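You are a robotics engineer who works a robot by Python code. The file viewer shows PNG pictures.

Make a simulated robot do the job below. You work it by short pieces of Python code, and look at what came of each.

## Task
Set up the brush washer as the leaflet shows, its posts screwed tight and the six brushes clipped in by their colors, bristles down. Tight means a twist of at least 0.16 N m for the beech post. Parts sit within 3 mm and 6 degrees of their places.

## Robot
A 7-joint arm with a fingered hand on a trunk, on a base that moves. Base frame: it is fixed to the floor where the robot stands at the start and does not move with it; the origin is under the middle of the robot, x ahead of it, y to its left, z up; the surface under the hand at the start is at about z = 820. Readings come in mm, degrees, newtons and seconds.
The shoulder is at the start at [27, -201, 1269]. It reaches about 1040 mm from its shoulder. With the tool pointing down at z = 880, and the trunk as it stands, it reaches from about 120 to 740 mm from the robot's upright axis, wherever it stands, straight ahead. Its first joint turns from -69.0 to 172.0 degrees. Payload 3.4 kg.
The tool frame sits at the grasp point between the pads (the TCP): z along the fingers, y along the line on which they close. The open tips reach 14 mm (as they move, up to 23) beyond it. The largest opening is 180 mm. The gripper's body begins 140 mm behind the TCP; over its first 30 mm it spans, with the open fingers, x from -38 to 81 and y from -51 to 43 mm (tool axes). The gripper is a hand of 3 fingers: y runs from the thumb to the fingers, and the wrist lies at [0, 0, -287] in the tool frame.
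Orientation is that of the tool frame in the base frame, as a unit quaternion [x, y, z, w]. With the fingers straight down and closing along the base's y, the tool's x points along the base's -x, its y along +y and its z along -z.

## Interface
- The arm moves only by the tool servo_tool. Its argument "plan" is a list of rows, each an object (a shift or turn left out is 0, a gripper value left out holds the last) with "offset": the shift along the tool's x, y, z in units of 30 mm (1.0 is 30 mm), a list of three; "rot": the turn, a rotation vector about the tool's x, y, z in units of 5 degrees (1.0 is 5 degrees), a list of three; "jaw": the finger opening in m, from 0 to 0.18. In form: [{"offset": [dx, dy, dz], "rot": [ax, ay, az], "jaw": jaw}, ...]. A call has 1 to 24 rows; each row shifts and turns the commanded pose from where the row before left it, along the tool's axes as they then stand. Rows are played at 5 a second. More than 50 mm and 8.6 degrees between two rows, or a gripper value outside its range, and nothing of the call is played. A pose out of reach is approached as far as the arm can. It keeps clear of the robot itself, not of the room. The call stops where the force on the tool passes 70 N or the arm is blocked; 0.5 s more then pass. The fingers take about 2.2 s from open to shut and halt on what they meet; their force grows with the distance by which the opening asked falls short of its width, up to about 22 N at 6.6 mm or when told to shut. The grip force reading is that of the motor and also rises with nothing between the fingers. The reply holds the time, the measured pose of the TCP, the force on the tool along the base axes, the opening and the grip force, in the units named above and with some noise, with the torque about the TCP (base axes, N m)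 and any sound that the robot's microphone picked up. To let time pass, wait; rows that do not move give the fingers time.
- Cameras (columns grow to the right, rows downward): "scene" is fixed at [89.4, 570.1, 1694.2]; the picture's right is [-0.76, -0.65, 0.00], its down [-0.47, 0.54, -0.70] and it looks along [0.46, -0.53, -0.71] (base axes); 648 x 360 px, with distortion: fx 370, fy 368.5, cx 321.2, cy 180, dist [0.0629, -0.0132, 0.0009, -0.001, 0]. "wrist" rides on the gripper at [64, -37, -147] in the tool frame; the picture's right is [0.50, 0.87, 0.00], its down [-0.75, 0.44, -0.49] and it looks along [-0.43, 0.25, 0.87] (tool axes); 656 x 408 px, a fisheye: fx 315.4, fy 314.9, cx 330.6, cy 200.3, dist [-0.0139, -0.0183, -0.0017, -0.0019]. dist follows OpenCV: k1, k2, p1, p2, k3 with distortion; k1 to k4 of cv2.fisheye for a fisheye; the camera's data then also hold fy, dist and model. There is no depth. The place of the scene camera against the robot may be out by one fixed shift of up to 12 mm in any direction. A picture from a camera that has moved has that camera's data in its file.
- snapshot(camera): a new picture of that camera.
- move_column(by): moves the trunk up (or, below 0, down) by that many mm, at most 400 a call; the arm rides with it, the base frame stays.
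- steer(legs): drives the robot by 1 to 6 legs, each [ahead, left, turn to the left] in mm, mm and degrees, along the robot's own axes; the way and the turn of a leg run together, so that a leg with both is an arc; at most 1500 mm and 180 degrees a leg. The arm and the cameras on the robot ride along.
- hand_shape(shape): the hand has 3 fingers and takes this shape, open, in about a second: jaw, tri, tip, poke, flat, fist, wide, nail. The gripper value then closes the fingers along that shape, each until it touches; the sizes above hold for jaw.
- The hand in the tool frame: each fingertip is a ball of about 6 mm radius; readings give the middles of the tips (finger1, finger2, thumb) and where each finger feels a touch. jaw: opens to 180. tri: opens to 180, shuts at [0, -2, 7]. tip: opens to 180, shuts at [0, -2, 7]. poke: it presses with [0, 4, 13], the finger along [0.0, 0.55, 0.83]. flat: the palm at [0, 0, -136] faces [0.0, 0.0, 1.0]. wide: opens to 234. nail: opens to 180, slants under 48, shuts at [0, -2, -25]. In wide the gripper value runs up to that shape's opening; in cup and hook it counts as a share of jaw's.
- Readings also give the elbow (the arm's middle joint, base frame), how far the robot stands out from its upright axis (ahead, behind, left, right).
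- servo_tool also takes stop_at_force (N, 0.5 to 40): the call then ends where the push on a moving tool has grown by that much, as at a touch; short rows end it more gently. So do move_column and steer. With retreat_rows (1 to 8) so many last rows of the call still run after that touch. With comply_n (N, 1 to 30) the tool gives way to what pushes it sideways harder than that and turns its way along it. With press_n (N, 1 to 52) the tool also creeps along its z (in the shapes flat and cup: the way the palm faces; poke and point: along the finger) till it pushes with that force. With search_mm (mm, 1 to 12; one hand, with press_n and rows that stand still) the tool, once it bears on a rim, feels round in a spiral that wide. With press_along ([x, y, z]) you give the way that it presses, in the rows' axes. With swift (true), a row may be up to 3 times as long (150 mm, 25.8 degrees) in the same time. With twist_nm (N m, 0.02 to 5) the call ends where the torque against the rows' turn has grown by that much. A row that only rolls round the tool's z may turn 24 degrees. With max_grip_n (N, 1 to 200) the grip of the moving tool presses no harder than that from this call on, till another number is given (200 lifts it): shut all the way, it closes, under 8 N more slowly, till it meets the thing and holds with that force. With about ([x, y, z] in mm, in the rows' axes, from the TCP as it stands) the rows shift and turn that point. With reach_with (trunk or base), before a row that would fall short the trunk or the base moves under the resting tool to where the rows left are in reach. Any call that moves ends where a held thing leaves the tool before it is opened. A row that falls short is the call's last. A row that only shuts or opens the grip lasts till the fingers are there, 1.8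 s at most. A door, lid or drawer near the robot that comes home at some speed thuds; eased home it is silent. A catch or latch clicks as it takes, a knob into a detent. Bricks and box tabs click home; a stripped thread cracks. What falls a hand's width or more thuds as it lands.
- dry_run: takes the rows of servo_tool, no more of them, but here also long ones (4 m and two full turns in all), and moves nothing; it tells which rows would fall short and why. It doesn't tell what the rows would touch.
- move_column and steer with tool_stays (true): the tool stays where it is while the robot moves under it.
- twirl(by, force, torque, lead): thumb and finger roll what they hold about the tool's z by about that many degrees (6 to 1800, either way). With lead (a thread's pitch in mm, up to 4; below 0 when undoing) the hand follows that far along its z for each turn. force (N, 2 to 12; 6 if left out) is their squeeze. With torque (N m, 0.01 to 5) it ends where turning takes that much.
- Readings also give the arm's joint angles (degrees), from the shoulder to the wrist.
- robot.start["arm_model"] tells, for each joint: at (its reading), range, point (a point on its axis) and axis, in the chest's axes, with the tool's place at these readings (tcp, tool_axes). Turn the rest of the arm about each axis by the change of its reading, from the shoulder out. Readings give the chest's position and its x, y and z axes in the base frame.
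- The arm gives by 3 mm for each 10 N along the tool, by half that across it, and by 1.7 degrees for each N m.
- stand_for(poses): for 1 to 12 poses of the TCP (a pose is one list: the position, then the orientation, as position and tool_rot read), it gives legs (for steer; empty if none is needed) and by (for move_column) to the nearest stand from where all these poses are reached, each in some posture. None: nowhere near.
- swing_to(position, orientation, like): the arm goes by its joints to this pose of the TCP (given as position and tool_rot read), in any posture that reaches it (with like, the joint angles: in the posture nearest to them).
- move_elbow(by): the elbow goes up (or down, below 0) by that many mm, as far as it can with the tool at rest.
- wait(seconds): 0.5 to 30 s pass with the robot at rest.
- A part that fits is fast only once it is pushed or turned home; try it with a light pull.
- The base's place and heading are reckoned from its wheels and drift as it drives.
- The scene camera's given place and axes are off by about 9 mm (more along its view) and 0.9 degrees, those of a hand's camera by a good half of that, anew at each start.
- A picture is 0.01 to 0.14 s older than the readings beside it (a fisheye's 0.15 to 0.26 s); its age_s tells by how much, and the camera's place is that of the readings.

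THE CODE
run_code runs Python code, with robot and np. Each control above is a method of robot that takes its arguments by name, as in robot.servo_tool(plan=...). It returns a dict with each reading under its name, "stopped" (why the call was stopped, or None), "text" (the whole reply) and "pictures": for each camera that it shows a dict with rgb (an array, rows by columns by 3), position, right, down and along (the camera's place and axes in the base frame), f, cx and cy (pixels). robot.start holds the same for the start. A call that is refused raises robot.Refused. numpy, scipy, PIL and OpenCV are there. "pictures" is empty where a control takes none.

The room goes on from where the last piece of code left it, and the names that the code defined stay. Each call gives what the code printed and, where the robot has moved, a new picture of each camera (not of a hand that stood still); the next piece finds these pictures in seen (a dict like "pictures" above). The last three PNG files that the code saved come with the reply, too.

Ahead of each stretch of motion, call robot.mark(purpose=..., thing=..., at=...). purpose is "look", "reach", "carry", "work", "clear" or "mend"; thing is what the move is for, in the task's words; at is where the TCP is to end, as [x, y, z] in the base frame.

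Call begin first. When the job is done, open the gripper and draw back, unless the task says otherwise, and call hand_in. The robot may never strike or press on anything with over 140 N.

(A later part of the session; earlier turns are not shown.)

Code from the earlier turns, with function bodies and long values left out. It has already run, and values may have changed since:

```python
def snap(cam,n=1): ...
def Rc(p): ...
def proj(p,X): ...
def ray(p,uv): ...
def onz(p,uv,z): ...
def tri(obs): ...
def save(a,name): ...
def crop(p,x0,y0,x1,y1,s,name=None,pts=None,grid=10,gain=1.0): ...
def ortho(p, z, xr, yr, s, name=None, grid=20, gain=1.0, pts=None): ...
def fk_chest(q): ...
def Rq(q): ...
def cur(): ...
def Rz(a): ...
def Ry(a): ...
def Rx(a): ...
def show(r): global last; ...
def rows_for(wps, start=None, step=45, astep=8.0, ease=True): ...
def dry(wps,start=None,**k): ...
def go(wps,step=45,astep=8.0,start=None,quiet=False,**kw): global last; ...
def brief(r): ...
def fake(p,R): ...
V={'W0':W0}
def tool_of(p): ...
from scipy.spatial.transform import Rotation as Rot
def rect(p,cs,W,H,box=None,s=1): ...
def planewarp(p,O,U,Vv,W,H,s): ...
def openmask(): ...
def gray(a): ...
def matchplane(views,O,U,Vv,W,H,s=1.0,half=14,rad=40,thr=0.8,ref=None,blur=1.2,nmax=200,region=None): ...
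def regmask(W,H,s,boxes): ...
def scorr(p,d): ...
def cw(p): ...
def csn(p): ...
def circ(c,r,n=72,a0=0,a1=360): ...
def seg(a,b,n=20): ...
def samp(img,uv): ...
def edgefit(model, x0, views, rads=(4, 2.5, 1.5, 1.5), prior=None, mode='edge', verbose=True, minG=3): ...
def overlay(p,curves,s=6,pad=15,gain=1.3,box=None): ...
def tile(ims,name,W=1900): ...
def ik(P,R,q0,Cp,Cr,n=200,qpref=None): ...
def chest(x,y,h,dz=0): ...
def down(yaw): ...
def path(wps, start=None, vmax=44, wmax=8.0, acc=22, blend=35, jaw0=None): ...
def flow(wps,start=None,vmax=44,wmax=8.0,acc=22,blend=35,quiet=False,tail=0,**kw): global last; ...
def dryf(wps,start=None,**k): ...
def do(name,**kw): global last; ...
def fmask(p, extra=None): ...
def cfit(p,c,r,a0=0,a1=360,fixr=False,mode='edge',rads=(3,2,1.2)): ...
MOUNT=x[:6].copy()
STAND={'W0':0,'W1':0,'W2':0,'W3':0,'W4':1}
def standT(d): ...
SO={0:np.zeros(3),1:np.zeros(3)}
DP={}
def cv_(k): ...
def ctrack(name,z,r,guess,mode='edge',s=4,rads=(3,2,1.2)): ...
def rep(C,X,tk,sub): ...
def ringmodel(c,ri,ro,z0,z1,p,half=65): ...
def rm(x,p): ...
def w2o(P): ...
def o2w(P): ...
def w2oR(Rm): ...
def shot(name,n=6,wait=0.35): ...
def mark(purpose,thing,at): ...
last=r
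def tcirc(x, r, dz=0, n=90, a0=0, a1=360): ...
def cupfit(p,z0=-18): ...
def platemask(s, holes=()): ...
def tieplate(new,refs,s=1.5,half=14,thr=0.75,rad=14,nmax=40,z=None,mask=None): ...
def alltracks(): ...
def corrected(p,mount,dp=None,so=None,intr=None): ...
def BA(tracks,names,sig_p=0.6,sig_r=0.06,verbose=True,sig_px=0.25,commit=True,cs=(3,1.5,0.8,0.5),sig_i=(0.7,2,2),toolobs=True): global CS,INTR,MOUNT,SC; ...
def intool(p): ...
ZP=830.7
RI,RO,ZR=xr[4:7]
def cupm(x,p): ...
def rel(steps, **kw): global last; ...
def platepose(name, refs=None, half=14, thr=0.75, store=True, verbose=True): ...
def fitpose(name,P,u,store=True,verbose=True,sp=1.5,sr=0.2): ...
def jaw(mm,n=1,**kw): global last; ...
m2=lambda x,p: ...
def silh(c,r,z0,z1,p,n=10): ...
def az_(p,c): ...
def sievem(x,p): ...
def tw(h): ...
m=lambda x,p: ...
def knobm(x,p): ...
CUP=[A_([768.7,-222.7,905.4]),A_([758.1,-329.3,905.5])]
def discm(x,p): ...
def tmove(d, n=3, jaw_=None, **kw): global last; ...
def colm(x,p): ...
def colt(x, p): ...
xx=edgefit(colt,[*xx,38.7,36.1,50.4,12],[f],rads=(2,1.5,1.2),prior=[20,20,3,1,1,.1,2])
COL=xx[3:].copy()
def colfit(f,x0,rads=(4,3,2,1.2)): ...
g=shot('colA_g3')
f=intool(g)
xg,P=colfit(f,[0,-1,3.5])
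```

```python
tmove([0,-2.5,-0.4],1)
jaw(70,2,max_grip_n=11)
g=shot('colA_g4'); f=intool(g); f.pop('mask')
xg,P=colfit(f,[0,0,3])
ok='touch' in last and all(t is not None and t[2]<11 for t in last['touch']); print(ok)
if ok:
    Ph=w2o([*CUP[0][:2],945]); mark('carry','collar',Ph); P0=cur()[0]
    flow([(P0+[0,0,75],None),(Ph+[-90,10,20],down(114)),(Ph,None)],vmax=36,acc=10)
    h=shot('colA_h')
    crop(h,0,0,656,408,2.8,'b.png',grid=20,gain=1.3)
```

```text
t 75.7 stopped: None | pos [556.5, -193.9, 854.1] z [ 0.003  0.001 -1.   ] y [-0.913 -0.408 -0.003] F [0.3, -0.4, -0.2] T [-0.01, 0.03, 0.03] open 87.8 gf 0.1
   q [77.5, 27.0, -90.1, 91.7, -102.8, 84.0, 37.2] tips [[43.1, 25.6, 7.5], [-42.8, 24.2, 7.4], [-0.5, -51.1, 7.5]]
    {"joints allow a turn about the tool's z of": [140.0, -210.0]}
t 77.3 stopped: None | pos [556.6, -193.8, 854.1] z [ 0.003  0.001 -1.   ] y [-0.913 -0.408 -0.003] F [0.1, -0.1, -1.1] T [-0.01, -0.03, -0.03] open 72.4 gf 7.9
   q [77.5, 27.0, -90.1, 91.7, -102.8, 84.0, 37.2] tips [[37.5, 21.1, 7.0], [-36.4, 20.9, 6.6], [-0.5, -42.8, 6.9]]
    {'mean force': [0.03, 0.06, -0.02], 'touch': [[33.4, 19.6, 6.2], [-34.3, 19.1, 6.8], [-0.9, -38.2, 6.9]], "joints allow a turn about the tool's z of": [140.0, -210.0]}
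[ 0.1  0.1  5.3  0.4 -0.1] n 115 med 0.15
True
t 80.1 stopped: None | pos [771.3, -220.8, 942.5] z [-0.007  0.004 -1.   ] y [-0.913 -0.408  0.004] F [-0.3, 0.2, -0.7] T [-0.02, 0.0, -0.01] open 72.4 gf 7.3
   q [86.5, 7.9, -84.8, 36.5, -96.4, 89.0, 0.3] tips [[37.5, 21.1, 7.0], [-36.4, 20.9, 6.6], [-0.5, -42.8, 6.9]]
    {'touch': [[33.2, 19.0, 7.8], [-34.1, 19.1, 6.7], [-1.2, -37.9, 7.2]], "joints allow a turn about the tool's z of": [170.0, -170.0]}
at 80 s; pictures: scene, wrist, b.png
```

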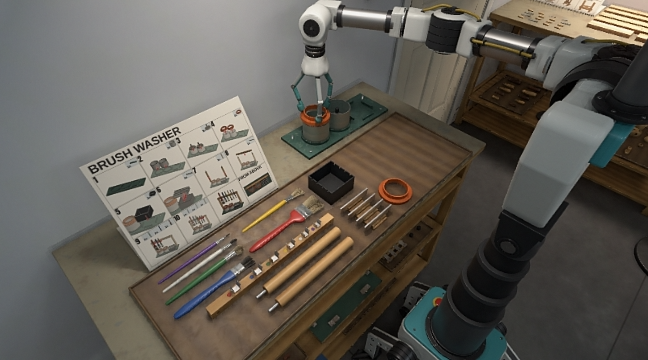

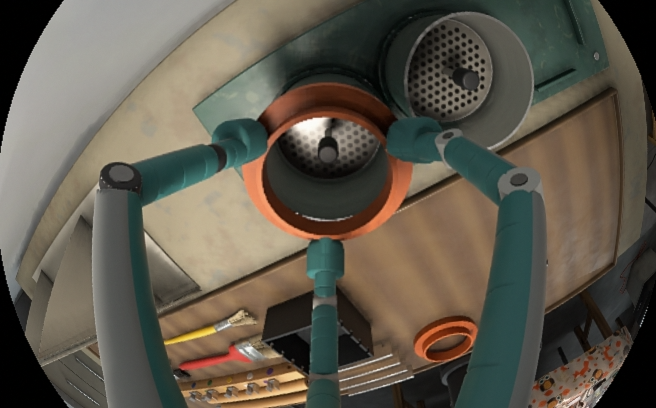

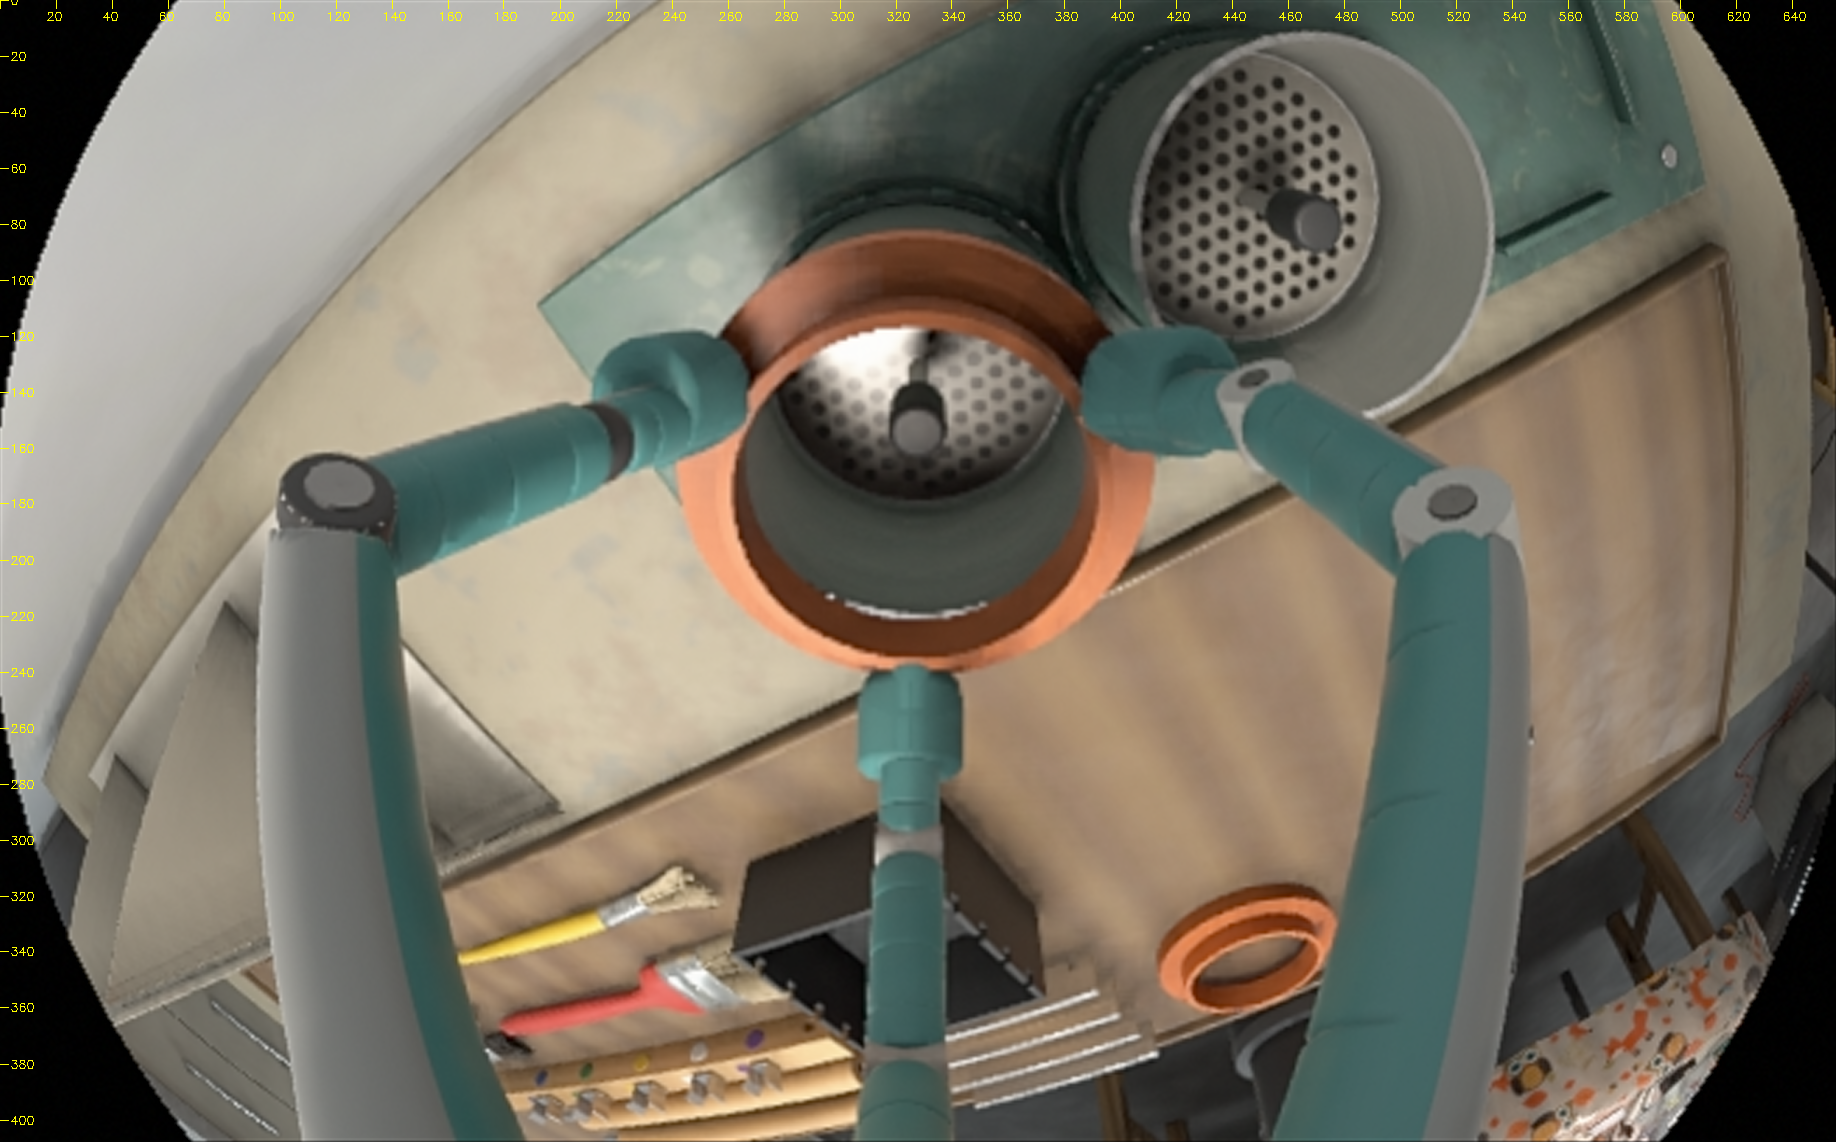

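```python
def PF(x0,u,v,z):  # plate frame -> world
    a=np.radians(x0[2]); u=np.asarray(u,float); v=np.asarray(v,float)
    return np.stack(np.broadcast_arrays(x0[0]+u*np.cos(a)-v*np.sin(a),x0[1]+u*np.sin(a)+v*np.cos(a),z+0*u),-1)
def lseg(x0,a,b,z,n): return PF(x0,np.linspace(a[0],b[0],n),np.linspace(a[1],b[1],n),z)
def platem(x,p,ribs=True,rings=True):
    x0=x[:3]; hu,hv,ub,vb,hb,zr,ur,v1,v2=x[3:12]
    out=[lseg(x0,(hu,hv-5),(hu,-hv+5),ZP,50),lseg(x0,(-hu,hv-5),(-hu,-hv+5),ZP,50),lseg(x0,(-hu+5,hv),(hu-5,hv),ZP,20),lseg(x0,(-hu+5,-hv),(hu-5,-hv),ZP,20)]
    if ribs:
        for s in (1,-1):
            for w in (0,4):
                out+=[lseg(x0,(ub+s*(hb+w),vb-25),(ub+s*(hb+w),vb+25),zr,8),lseg(x0,(ub-25,vb+s*(hb+w)),(ub+25,vb+s*(hb+w)),zr,8)]
    if rings:
        for v in (v1,v2):
            c=PF(x0,ur,v,ZR); a=az_(p,c)
            out+=[circ(c,RO,20,a-60,a+60),circ(c,RI,20,a-60,a+60)]
    return out
xp0=[758.5,-335,-5.65,75.5,207,0,-109.5,50.5,839.5,0,112.5,5.3]
vs=[cv_(k) for k in ('W0','W1','W4','cupA_g','cupA_h','cupA_s','cupB_h')]
XP=edgefit(platem,xp0,vs,rads=(3,2,1.5,1.2),prior=[20,20,2,5,5,3,3,3,2,3,3,3]); print(XP.round(2))
def viewpose(name,curves,rads=(4,2.5,1.5,1.2),sp=1.5,sr=0.25,masked=True,d0=None,minG=3):
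    so=SO[STAND[name]] if STAND[name] else None
    p0=corrected(V[name],MOUNT,None,so)
    if not masked: p0.pop('mask')
    t0=p0['T'][0]; cv=curves(p0)
    def m(d,p):
        Rd=Rot.from_rotvec(np.radians(d[3:])).as_matrix()
        return [(((c[0] if isinstance(c,tuple) else c)-t0-d[:3])@Rd+t0,c[1] if isinstance(c,tuple) else 'edge') for c in cv]
    d=edgefit(m,np.zeros(6) if d0 is None else d0,[p0],rads=rads,prior=[sp]*3+[sr]*3,verbose=False,minG=minG)
    DP[name]=d; print(name,'pose corr',d.round(2)); return cv_(name)
h=viewpose('colA_h',lambda p:platem(XP,p)+[(circ(CUP[1],45.9,40),'ridge')])
f=intool(h); f.pop('mask'); hh=dict(h); hh.pop('mask')
xg,P=colfit(f,[0,0,5.3]); t,R=h['T']; print('collar foot',(t+R@tcirc(xg,0,23,2)[0]).round(1),'cup',CUP[0])
print('knob',onz(h,[327.3,153.6],898), 'cup2',edgefit(lambda x,p:[(circ(x,45.9,60),'ridge')],CUP[1],[hh],rads=(3,2,1.2),verbose=False))
crop(h,170,0,620,250,4.2,'a.png',gain=1.4,pts=proj(h,np.vstack(platem(XP,h)+[circ(CUP[0],44.7,20,100,200),circ((*CUP[0][:2],840),47,20,-80,20)])))
```

```text
[ 760.3 -338.    -5.7   75.   209.4   -2.9 -108.3   50.9  840.3   -3.1
  115.1    7.7] n 888 med 0.22
[ 760.28 -337.98   -5.65   74.98  209.41   -2.92 -108.3    50.88  840.33
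   -3.14  115.08    7.69]
colA_h pose corr [-3.89  0.56 -1.88 -0.51 -0.38  0.08]
[-0.2 -0.1  5.3  0.5  0.5] n 101 med 0.16
collar foot [ 767.7 -222.8  913. ] cup [ 768.7 -222.7  905.4]
knob [[ 768.95151597 -223.96196463  898.        ]] cup2 [ 758.20547734 -329.34948593  905.420438  ]
at 80 s; pictures: a.png
```

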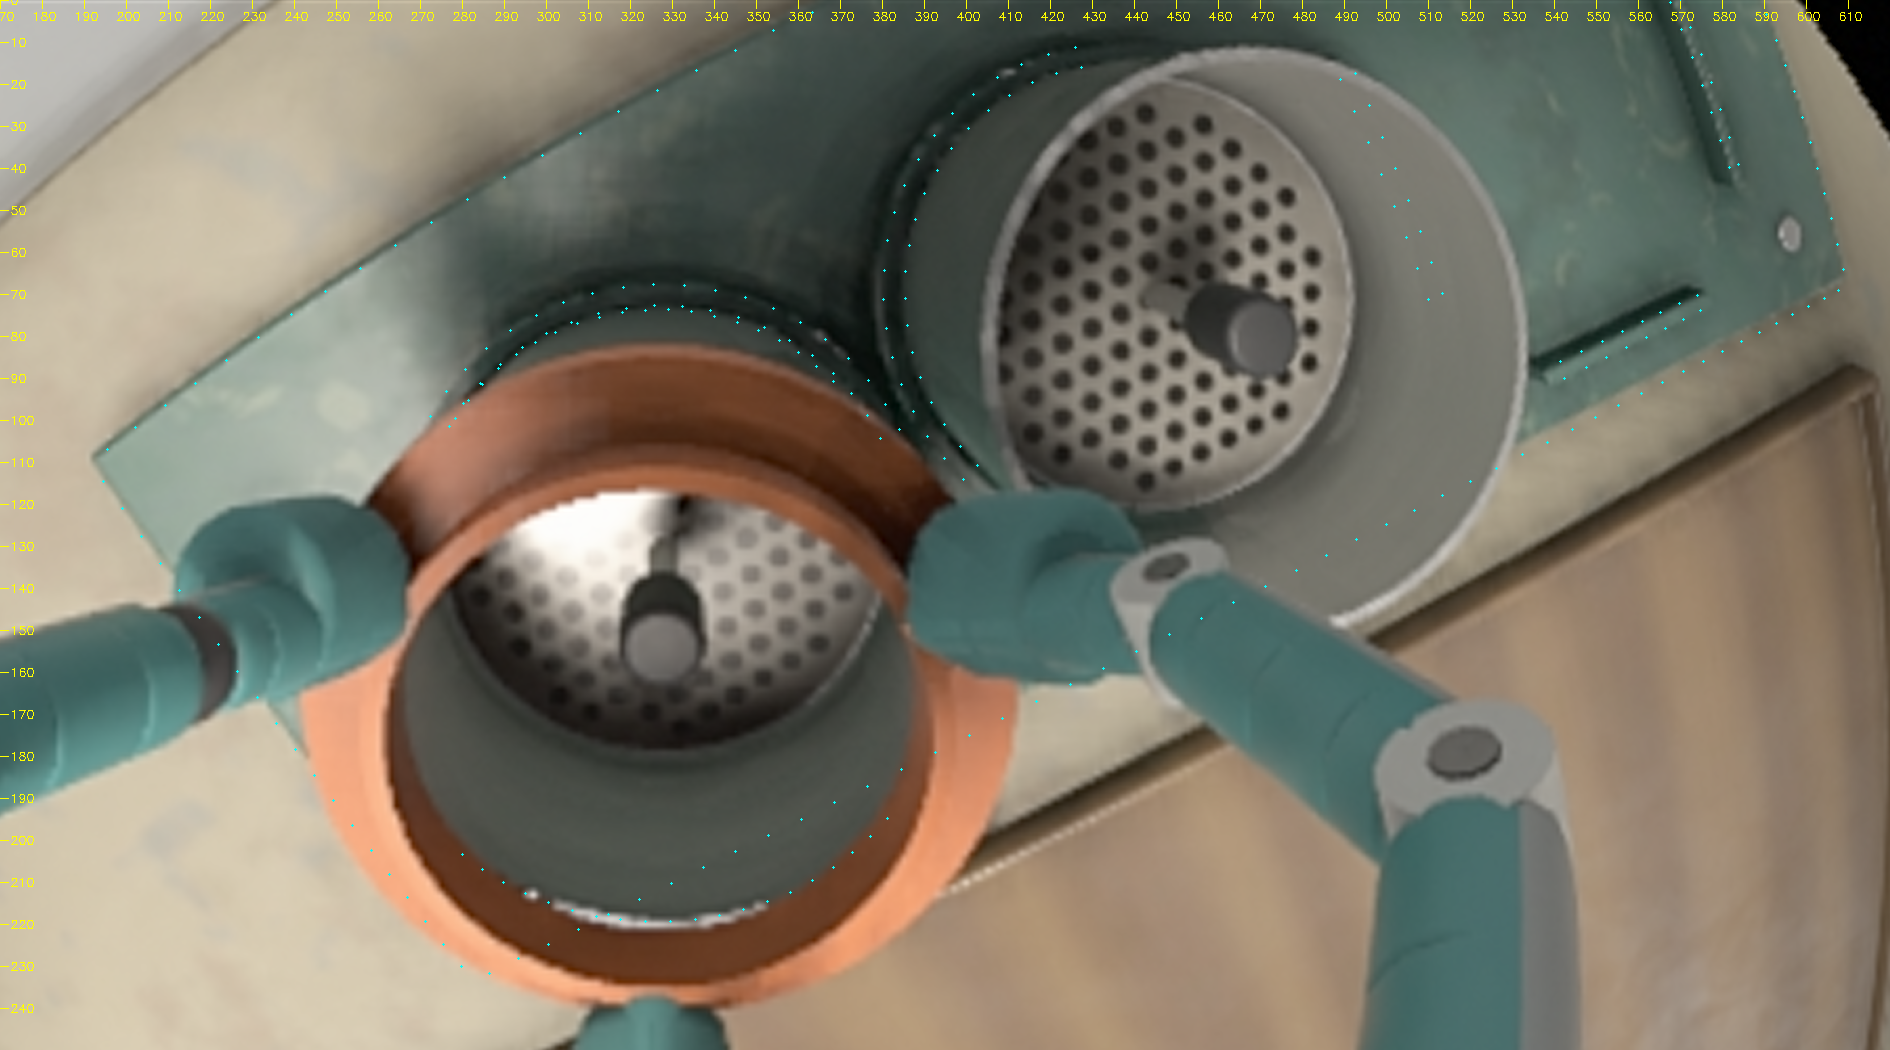

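```python
r=rel([(1.5,-0.3,-1.5),(0,0,-3),(0,0,-3),(0,0,-3),(0,0,-3),(0,0,-2),(0,0,-2),(0,0,-2)],stop_at_force=3.5)
h=shot('colA_s')
h=viewpose('colA_s',lambda p:platem(XP,p)+[(circ(CUP[1],45.9,40),'ridge')],d0=DP['colA_h'])
f=intool(h); f.pop('mask')
xg,P=colfit(f,[0,0,5]); t,R=h['T']; print('collar top',(t+R@xg[:3]).round(1),'cup',CUP[0])
crop(h,170,0,620,270,4.2,'a.png',gain=1.4)
```

```text
t 81.7 stopped: stopped in row 6: the force on the tool changed by as much as was asked; the commanded pose now lies on the row's line, as far along as the tool got | pos [772.7, -221.8, 934.7] z [-0.005  0.003 -1.   ] y [-0.913 -0.408  0.003] F [0.3, 0.0, 2.3] T [-0.02, 0.02, 0.03] open 72.5 gf 7.7
   q [86.0, 7.6, -85.0, 35.8, -96.6, 88.3, -0.1] tips [[36.9, 20.7, 7.1], [-36.4, 20.9, 6.6], [-0.5, -42.8, 6.9]]
    {'touch': [[33.2, 18.4, 7.4], [-33.5, 17.8, 6.2], [-0.9, -39.0, 6.8]], "joints allow a turn about the tool's z of": [170.0, -170.0], 'stopped in row 6': "the force on the tool changed by as much as was asked; the commanded pose now lies on the row's line, as far along as the tool got"}
colA_s pose corr [-2.82  0.96 -1.77 -0.65 -1.34 -0.35]
[-0.6 -0.1  5.3  0.6  1.3] n 75 med 0.24
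collar top [ 768.7 -222.   928.6] cup [ 768.7 -222.7  905.4]
at 82 s; pictures: scene, wrist, a.png
```

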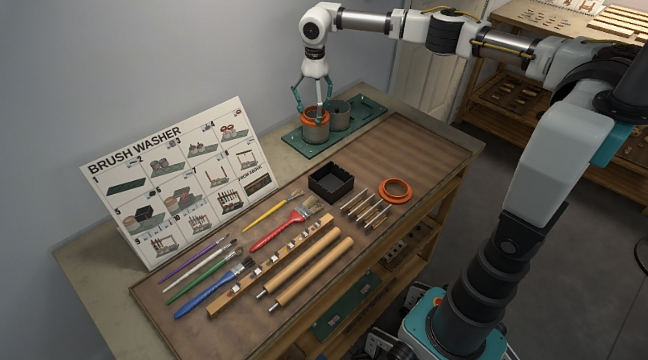

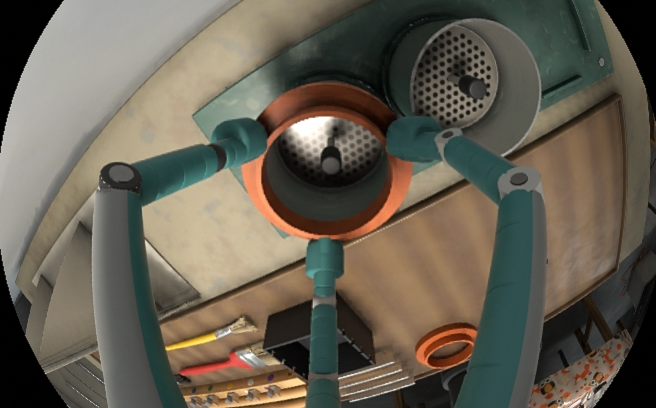

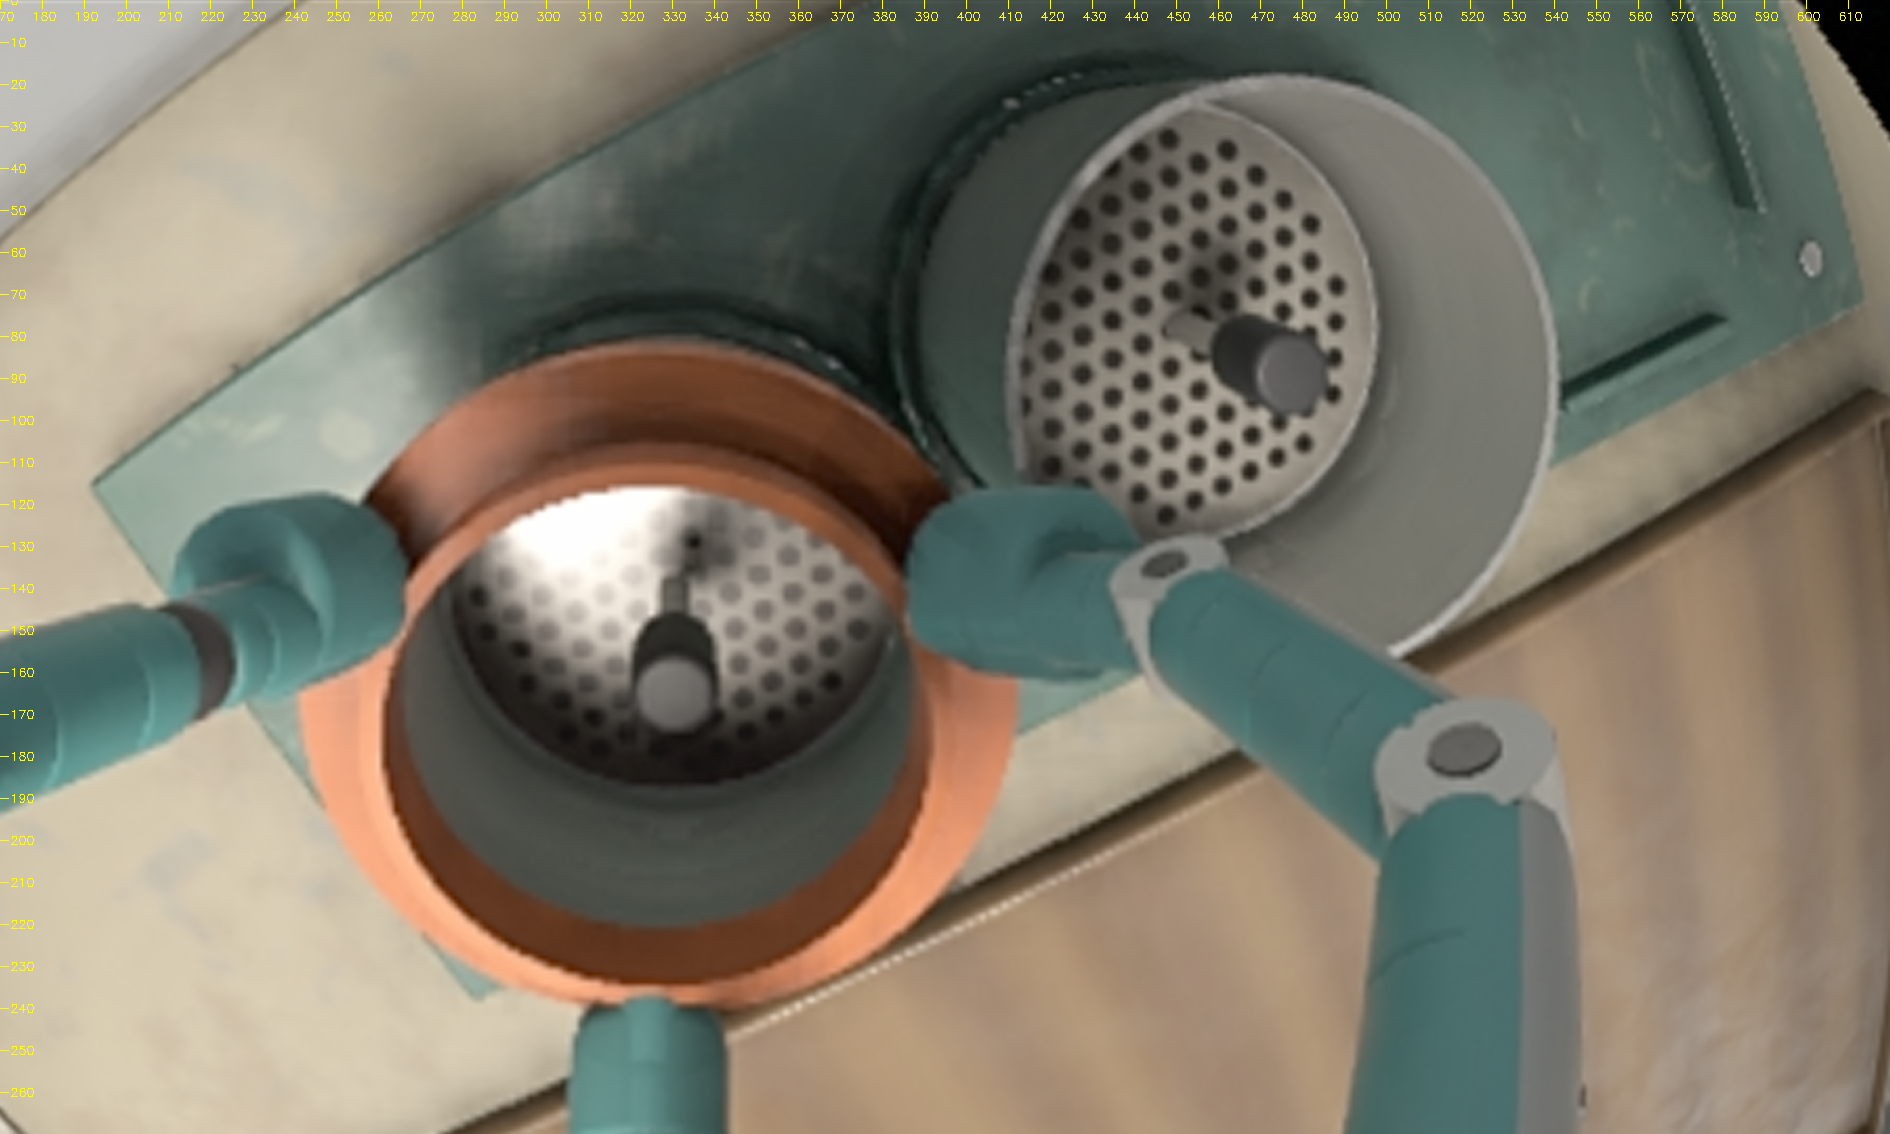

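```python
cvf=lambda p:platem(XP,p)+[(circ(CUP[1],45.9,60),'ridge')]
for nm in ('colA_h','colA_s'):
    h=viewpose(nm,cvf,rads=(6,4,3,2,1.5,1.2),sp=4,sr=1,d0=DP[nm])
    f=intool(h); f.pop('mask'); xg,P=colfit(f,[0,0,5]); t,R=h['T']
    print(nm,'tcp',t.round(1),R[:,2].round(3),'collar foot',(t+R@tcirc(xg,0,23,2)[0]).round(1),'knob',onz(h,[327.3,153.6] if nm=='colA_h' else [330.7,165.2],898).round(1))
    crop(h,170,0,620,270,4.2,nm+'.png',gain=1.4,pts=proj(h,np.vstack([c[0] if isinstance(c,tuple) else c for c in cvf(h)]+[t+P@R.T])))
```

```text
colA_h pose corr [-2.24  0.5  -1.84 -0.42  0.58 -0.51]
[-0.2 -0.1  5.4  0.5  0.4] n 100 med 0.16
colA_h tcp [ 769.  -222.8  941.3] [-0.016 -0.005 -1.   ] collar foot [ 768.8 -222.8  913. ] knob [[ 769.9 -224.   898. ]]
colA_s pose corr [ 1.57 -0.33 -1.85 -0.33  0.27 -0.57]
[-0.6 -0.1  5.3  0.6  1.3] n 75 med 0.24
colA_s tcp [ 773.1 -223.9  933.8] [-0.009 -0.006 -1.   ] collar foot [ 773.1 -223.8  905.5] knob [[ 768.9 -223.8  898. ]]
at 82 s; pictures: colA_h.png, colA_s.png
```

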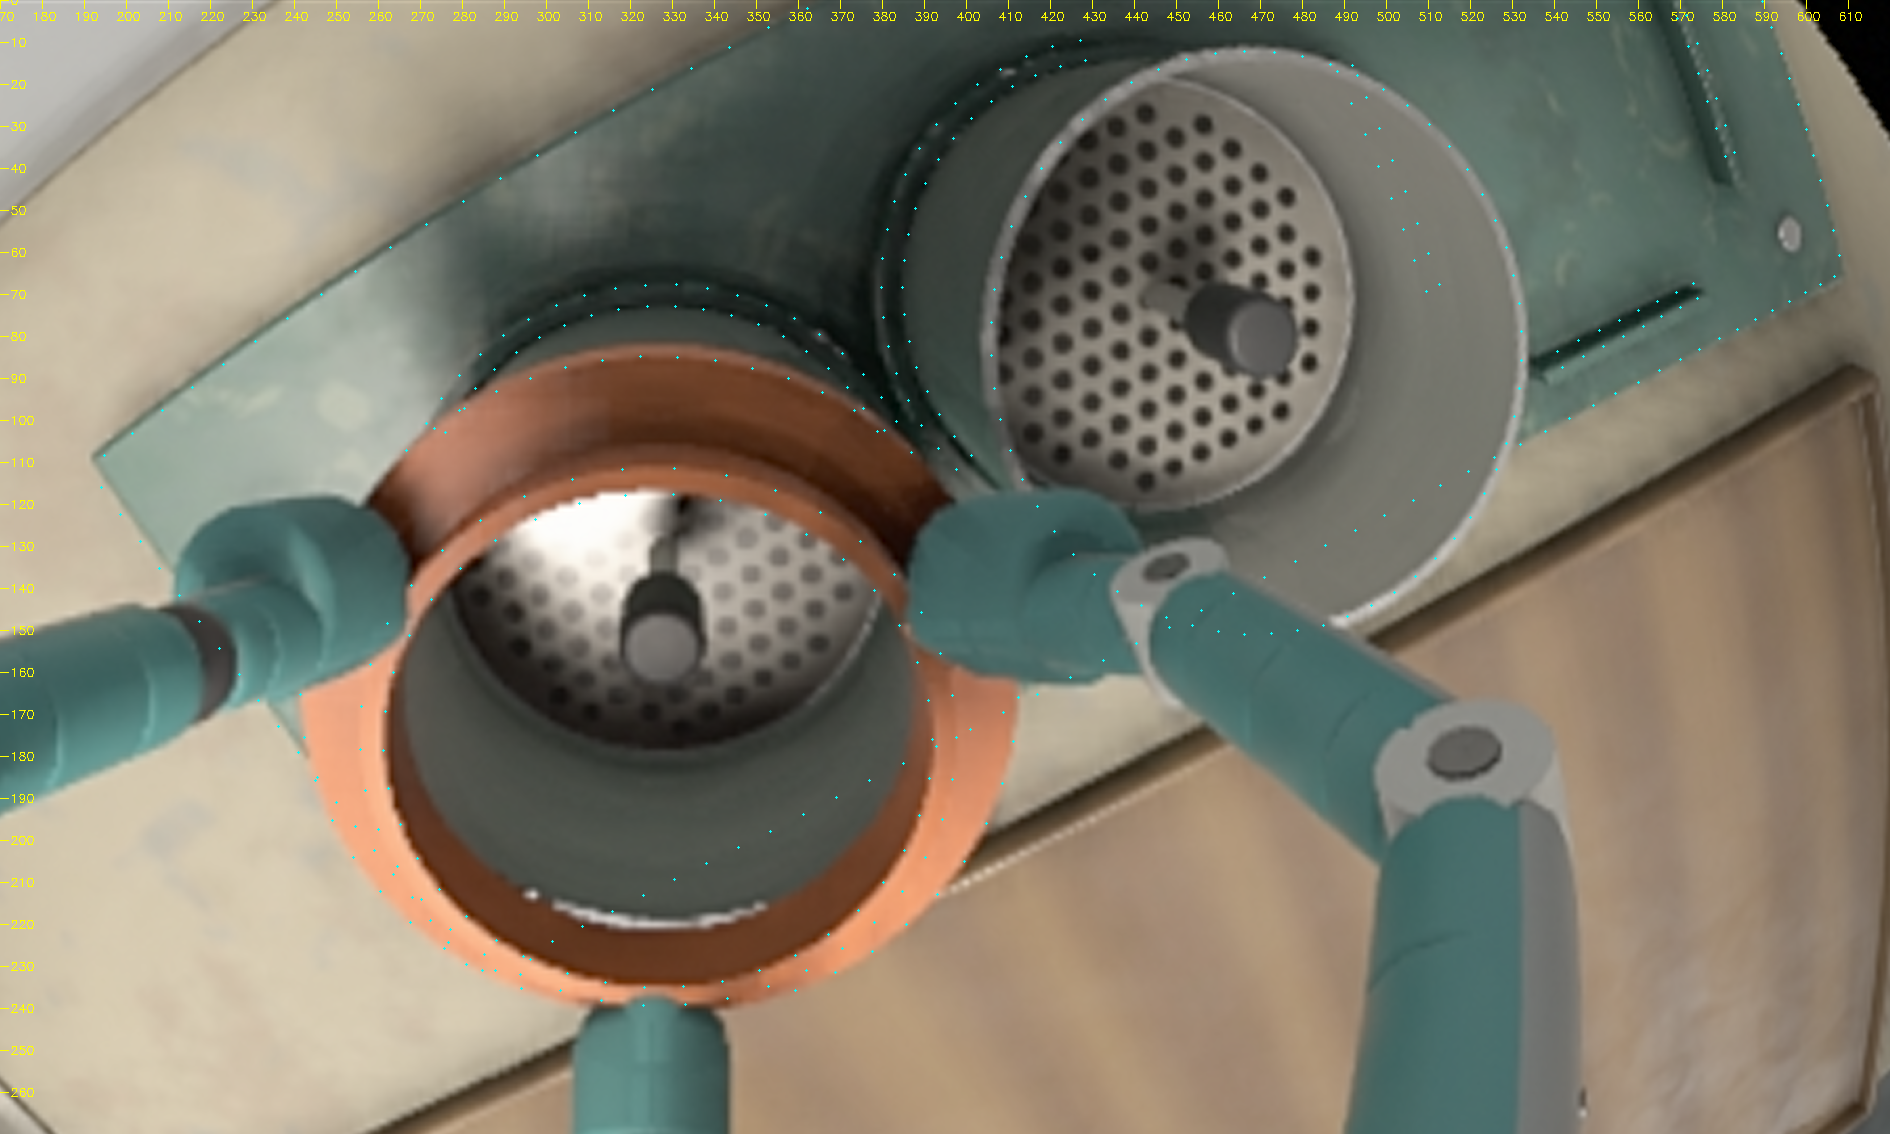

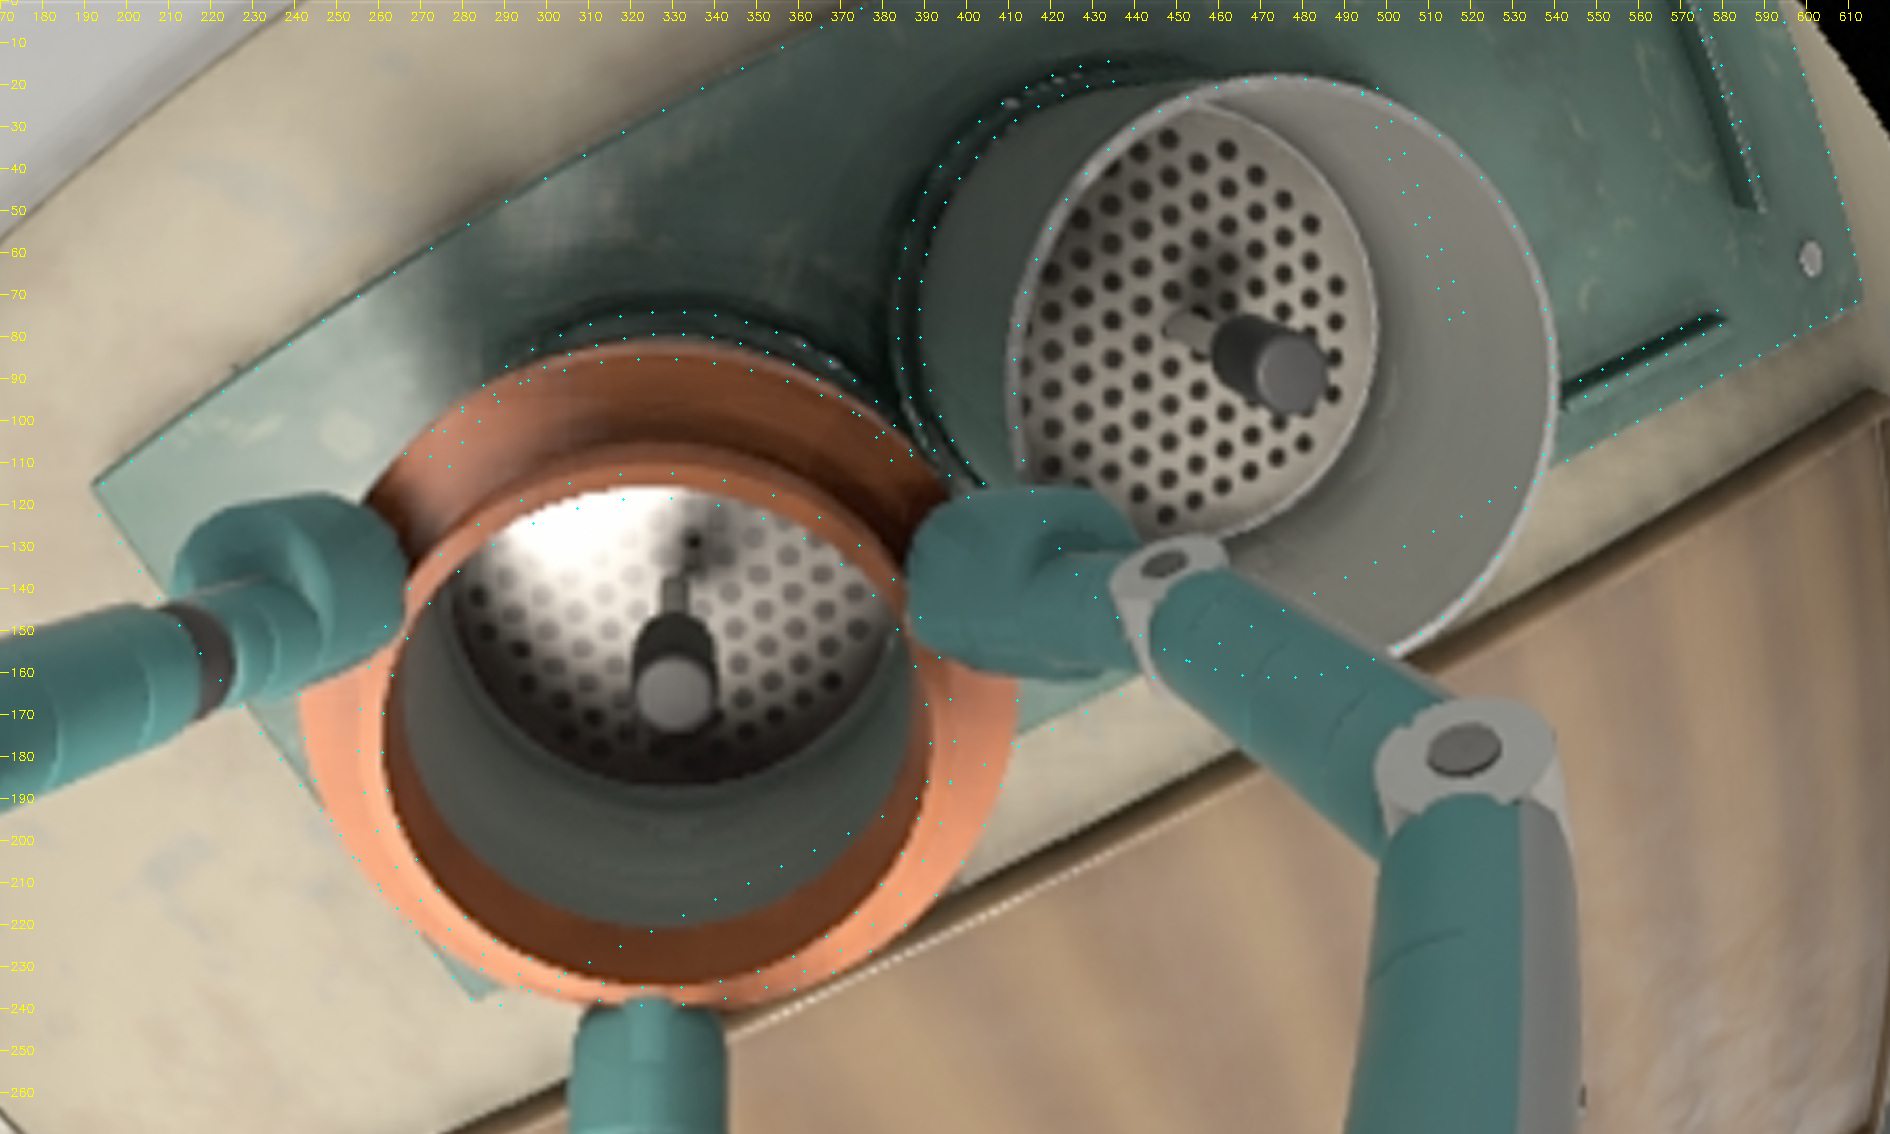

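```python
def colstate(nm,cup,cvf,d0=None,z0=5):
    shot(nm); h=viewpose(nm,cvf,rads=(7,4,3,2,1.5,1.2),sp=4,sr=0.7,d0=d0)
    f=intool(h); f.pop('mask'); xg,P=colfit(f,[0,0,z0]); t,R=h['T']; foot=t+R@tcirc(xg,0,23,2)[0]
    print('foot',foot.round(1),'to go',(cup-foot).round(1))
    crop(h,100,0,620,270,3.6,'a.png',gain=1.4,pts=proj(h,np.vstack([c[0] if isinstance(c,tuple) else c for c in cvf(h)]+[t+P@R.T])))
    return cup-foot
rel([(-1.5,0.4,1.8),(-2.5,0.6,0),(0,0,0)])
d=colstate('colA_h2',CUP[0],cvf,DP['colA_s']*[0,1,1,1,1,1])
```

```text
t 82.7 stopped: None | pos [769.0, -219.9, 935.9] z [-0.005  0.003 -1.   ] y [-0.913 -0.408  0.003] F [-0.2, 0.5, 0.2] T [-0.01, 0.02, -0.02] open 72.4 gf 7.9
   q [86.0, 8.5, -85.0, 37.8, -96.6, 88.5, 1.0] tips [[36.9, 20.7, 7.1], [-36.4, 20.9, 6.6], [-0.5, -42.8, 6.9]]
    {'touch': [[33.0, 19.1, 7.3], [-33.7, 18.4, 6.9], [-1.3, -39.0, 6.7]], "joints allow a turn about the tool's z of": [170.0, -170.0]}
colA_h2 pose corr [ 1.52  0.28 -1.45 -0.53  0.23 -0.6 ]
[-1.5 -0.2  6.   0.5  1.7] n 77 med 0.29
foot [ 769.2 -222.4  905.6] to go [-0.5 -0.3 -0.2]
at 83 s; pictures: scene, wrist, a.png
```

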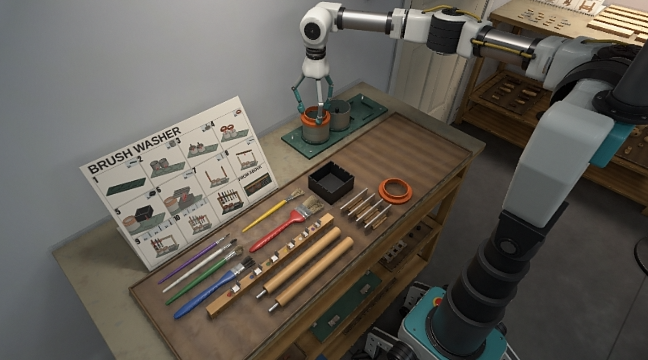

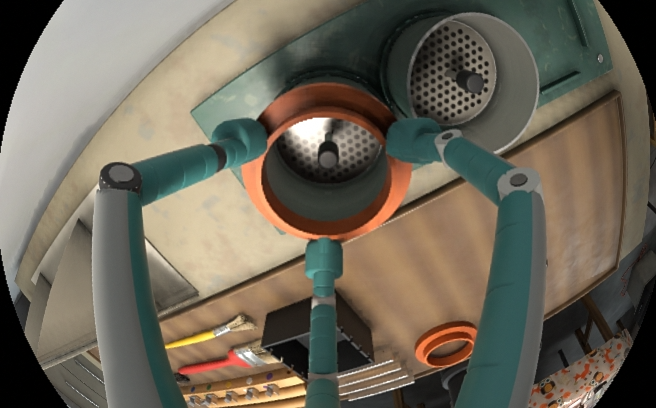

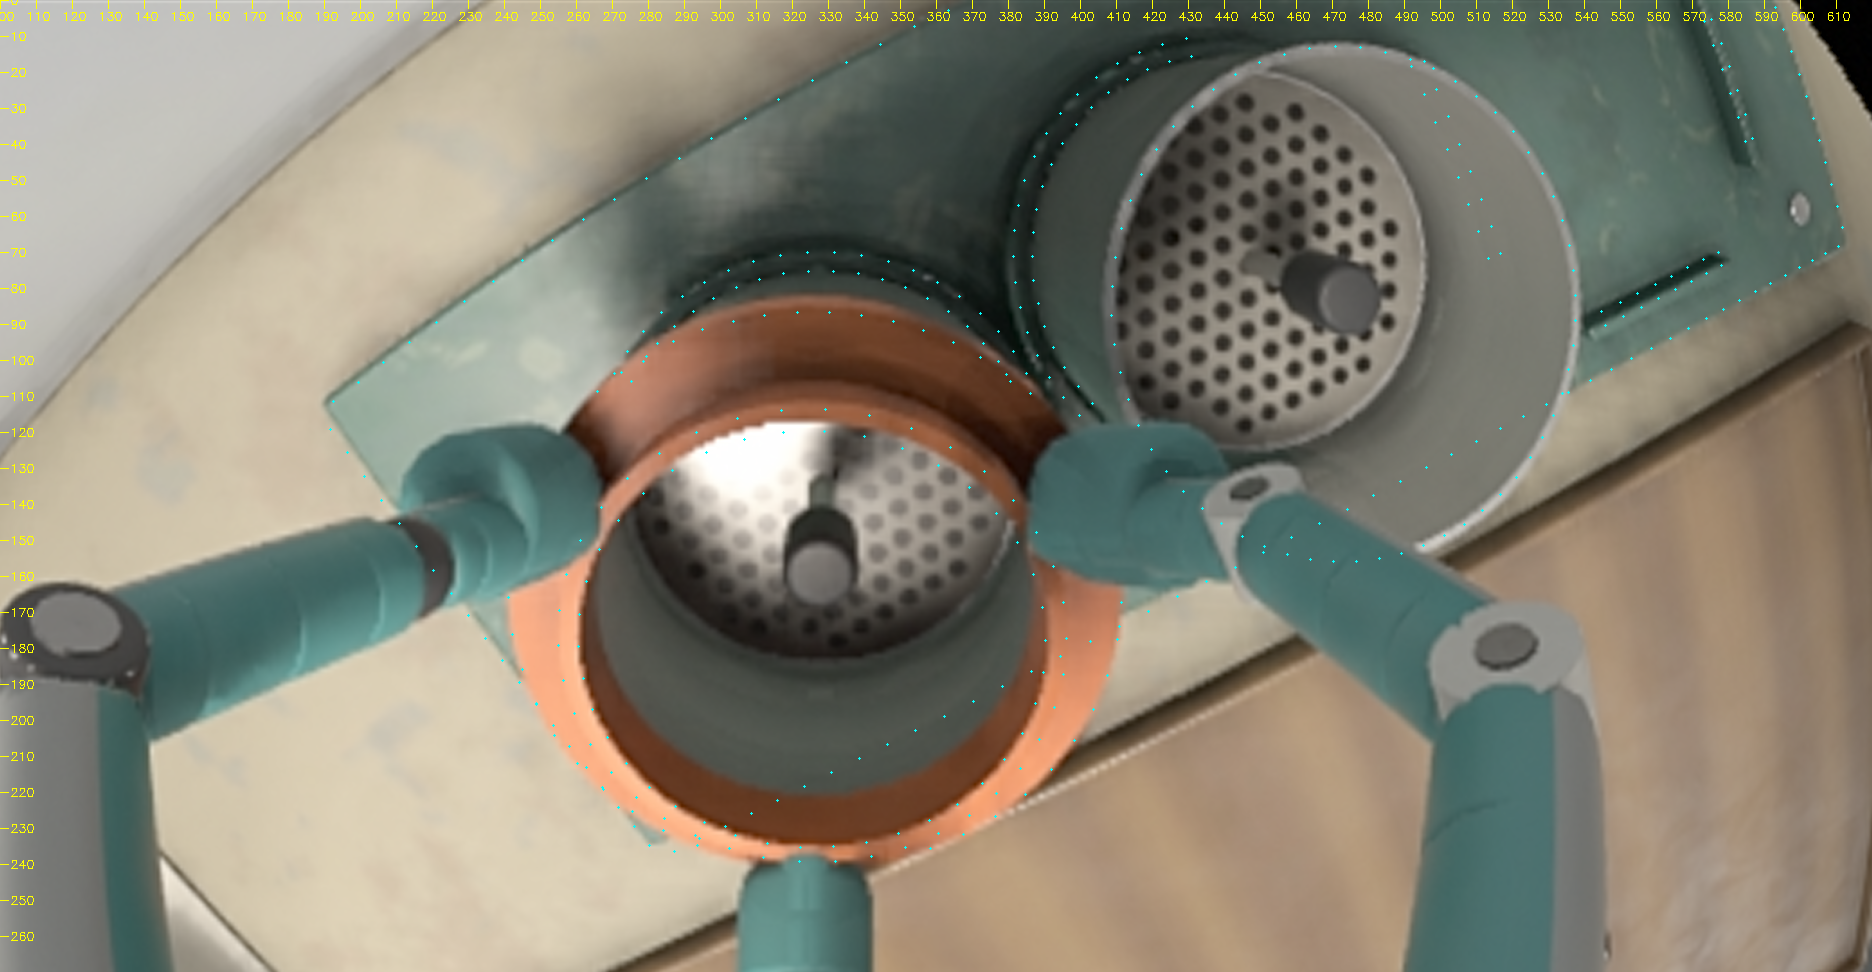

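```python
def colfit(f,x0,rads=(2.5,2,1.5,1.2)):
    def m(x,p): return [(tcirc(x,COL[1],0,50),'edge'),(tcirc(x,COL[2],COL[3],16,-70,10),'edge'),(tcirc(x,COL[2],COL[3],14,55,125),'edge'),(tcirc(x,COL[2],COL[3],14,175,245),'edge')]
    xx=edgefit(m,[*x0[:3],0,0],[f],rads=rads,prior=[5,5,2,.5,.5])
    return xx,np.vstack([c[0] for c in m(xx,f)])
h=cv_('colA_h2'); f=intool(h); f.pop('mask'); xg,P=colfit(f,[-0.3,0,5.3]); t,R=h['T']; foot=t+R@tcirc(xg,0,23,2)[0]; d=CUP[0]-foot; print(d.round(1))
crop(h,200,50,460,270,5,'b.png',gain=1.4,pts=proj(f,P))
if np.linalg.norm(d[:2])<2.5:
    r=rel([(d[0],d[1],0),(0,0,-2.5),(0,0,-2.5),(0,0,-2.5),(0,0,-2.5),(0,0,-2),(0,0,-2)],stop_at_force=3.5)
    d=colstate('colA_s2',CUP[0],cvf,DP['colA_h2'])
```

```text
[-0.1 -0.5  5.2  0.6  0.2] n 88 med 0.13
[-1.1  0.3 -1. ]
t 84.2 stopped: stopped in row 5: the force on the tool changed by as much as was asked; the commanded pose now lies on the row's line, as far along as the tool got | pos [769.1, -219.8, 935.1] z [-0.003 -0.001 -1.   ] y [-0.913 -0.408  0.003] F [-0.7, -0.7, 2.3] T [-0.06, -0.01, -0.03] open 72.4 gf 8.2
   q [85.9, 8.2, -85.1, 37.6, -96.7, 88.4, 1.1] tips [[36.9, 20.7, 7.1], [-36.4, 20.9, 6.6], [-0.5, -42.8, 6.9]]
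    {'touch': [[33.1, 19.0, 6.8], [-34.0, 18.1, 7.4], [-0.9, -39.8, 7.0]], "joints allow a turn about the tool's z of": [170.0, -170.0], 'stopped in row 5': "the force on the tool changed by as much as was asked; the commanded pose now lies on the row's line, as far along as the tool got"}
colA_s2 pose corr [ 1.05  0.53 -1.15 -0.49  0.34 -0.65]
[-0.2 -0.6  5.2 -0.3  0.4] n 92 med 0.15
foot [ 768.8 -221.7  905.3] to go [-0.1 -1.   0.1]
at 84 s; pictures: scene, wrist, b.png, a.png
```

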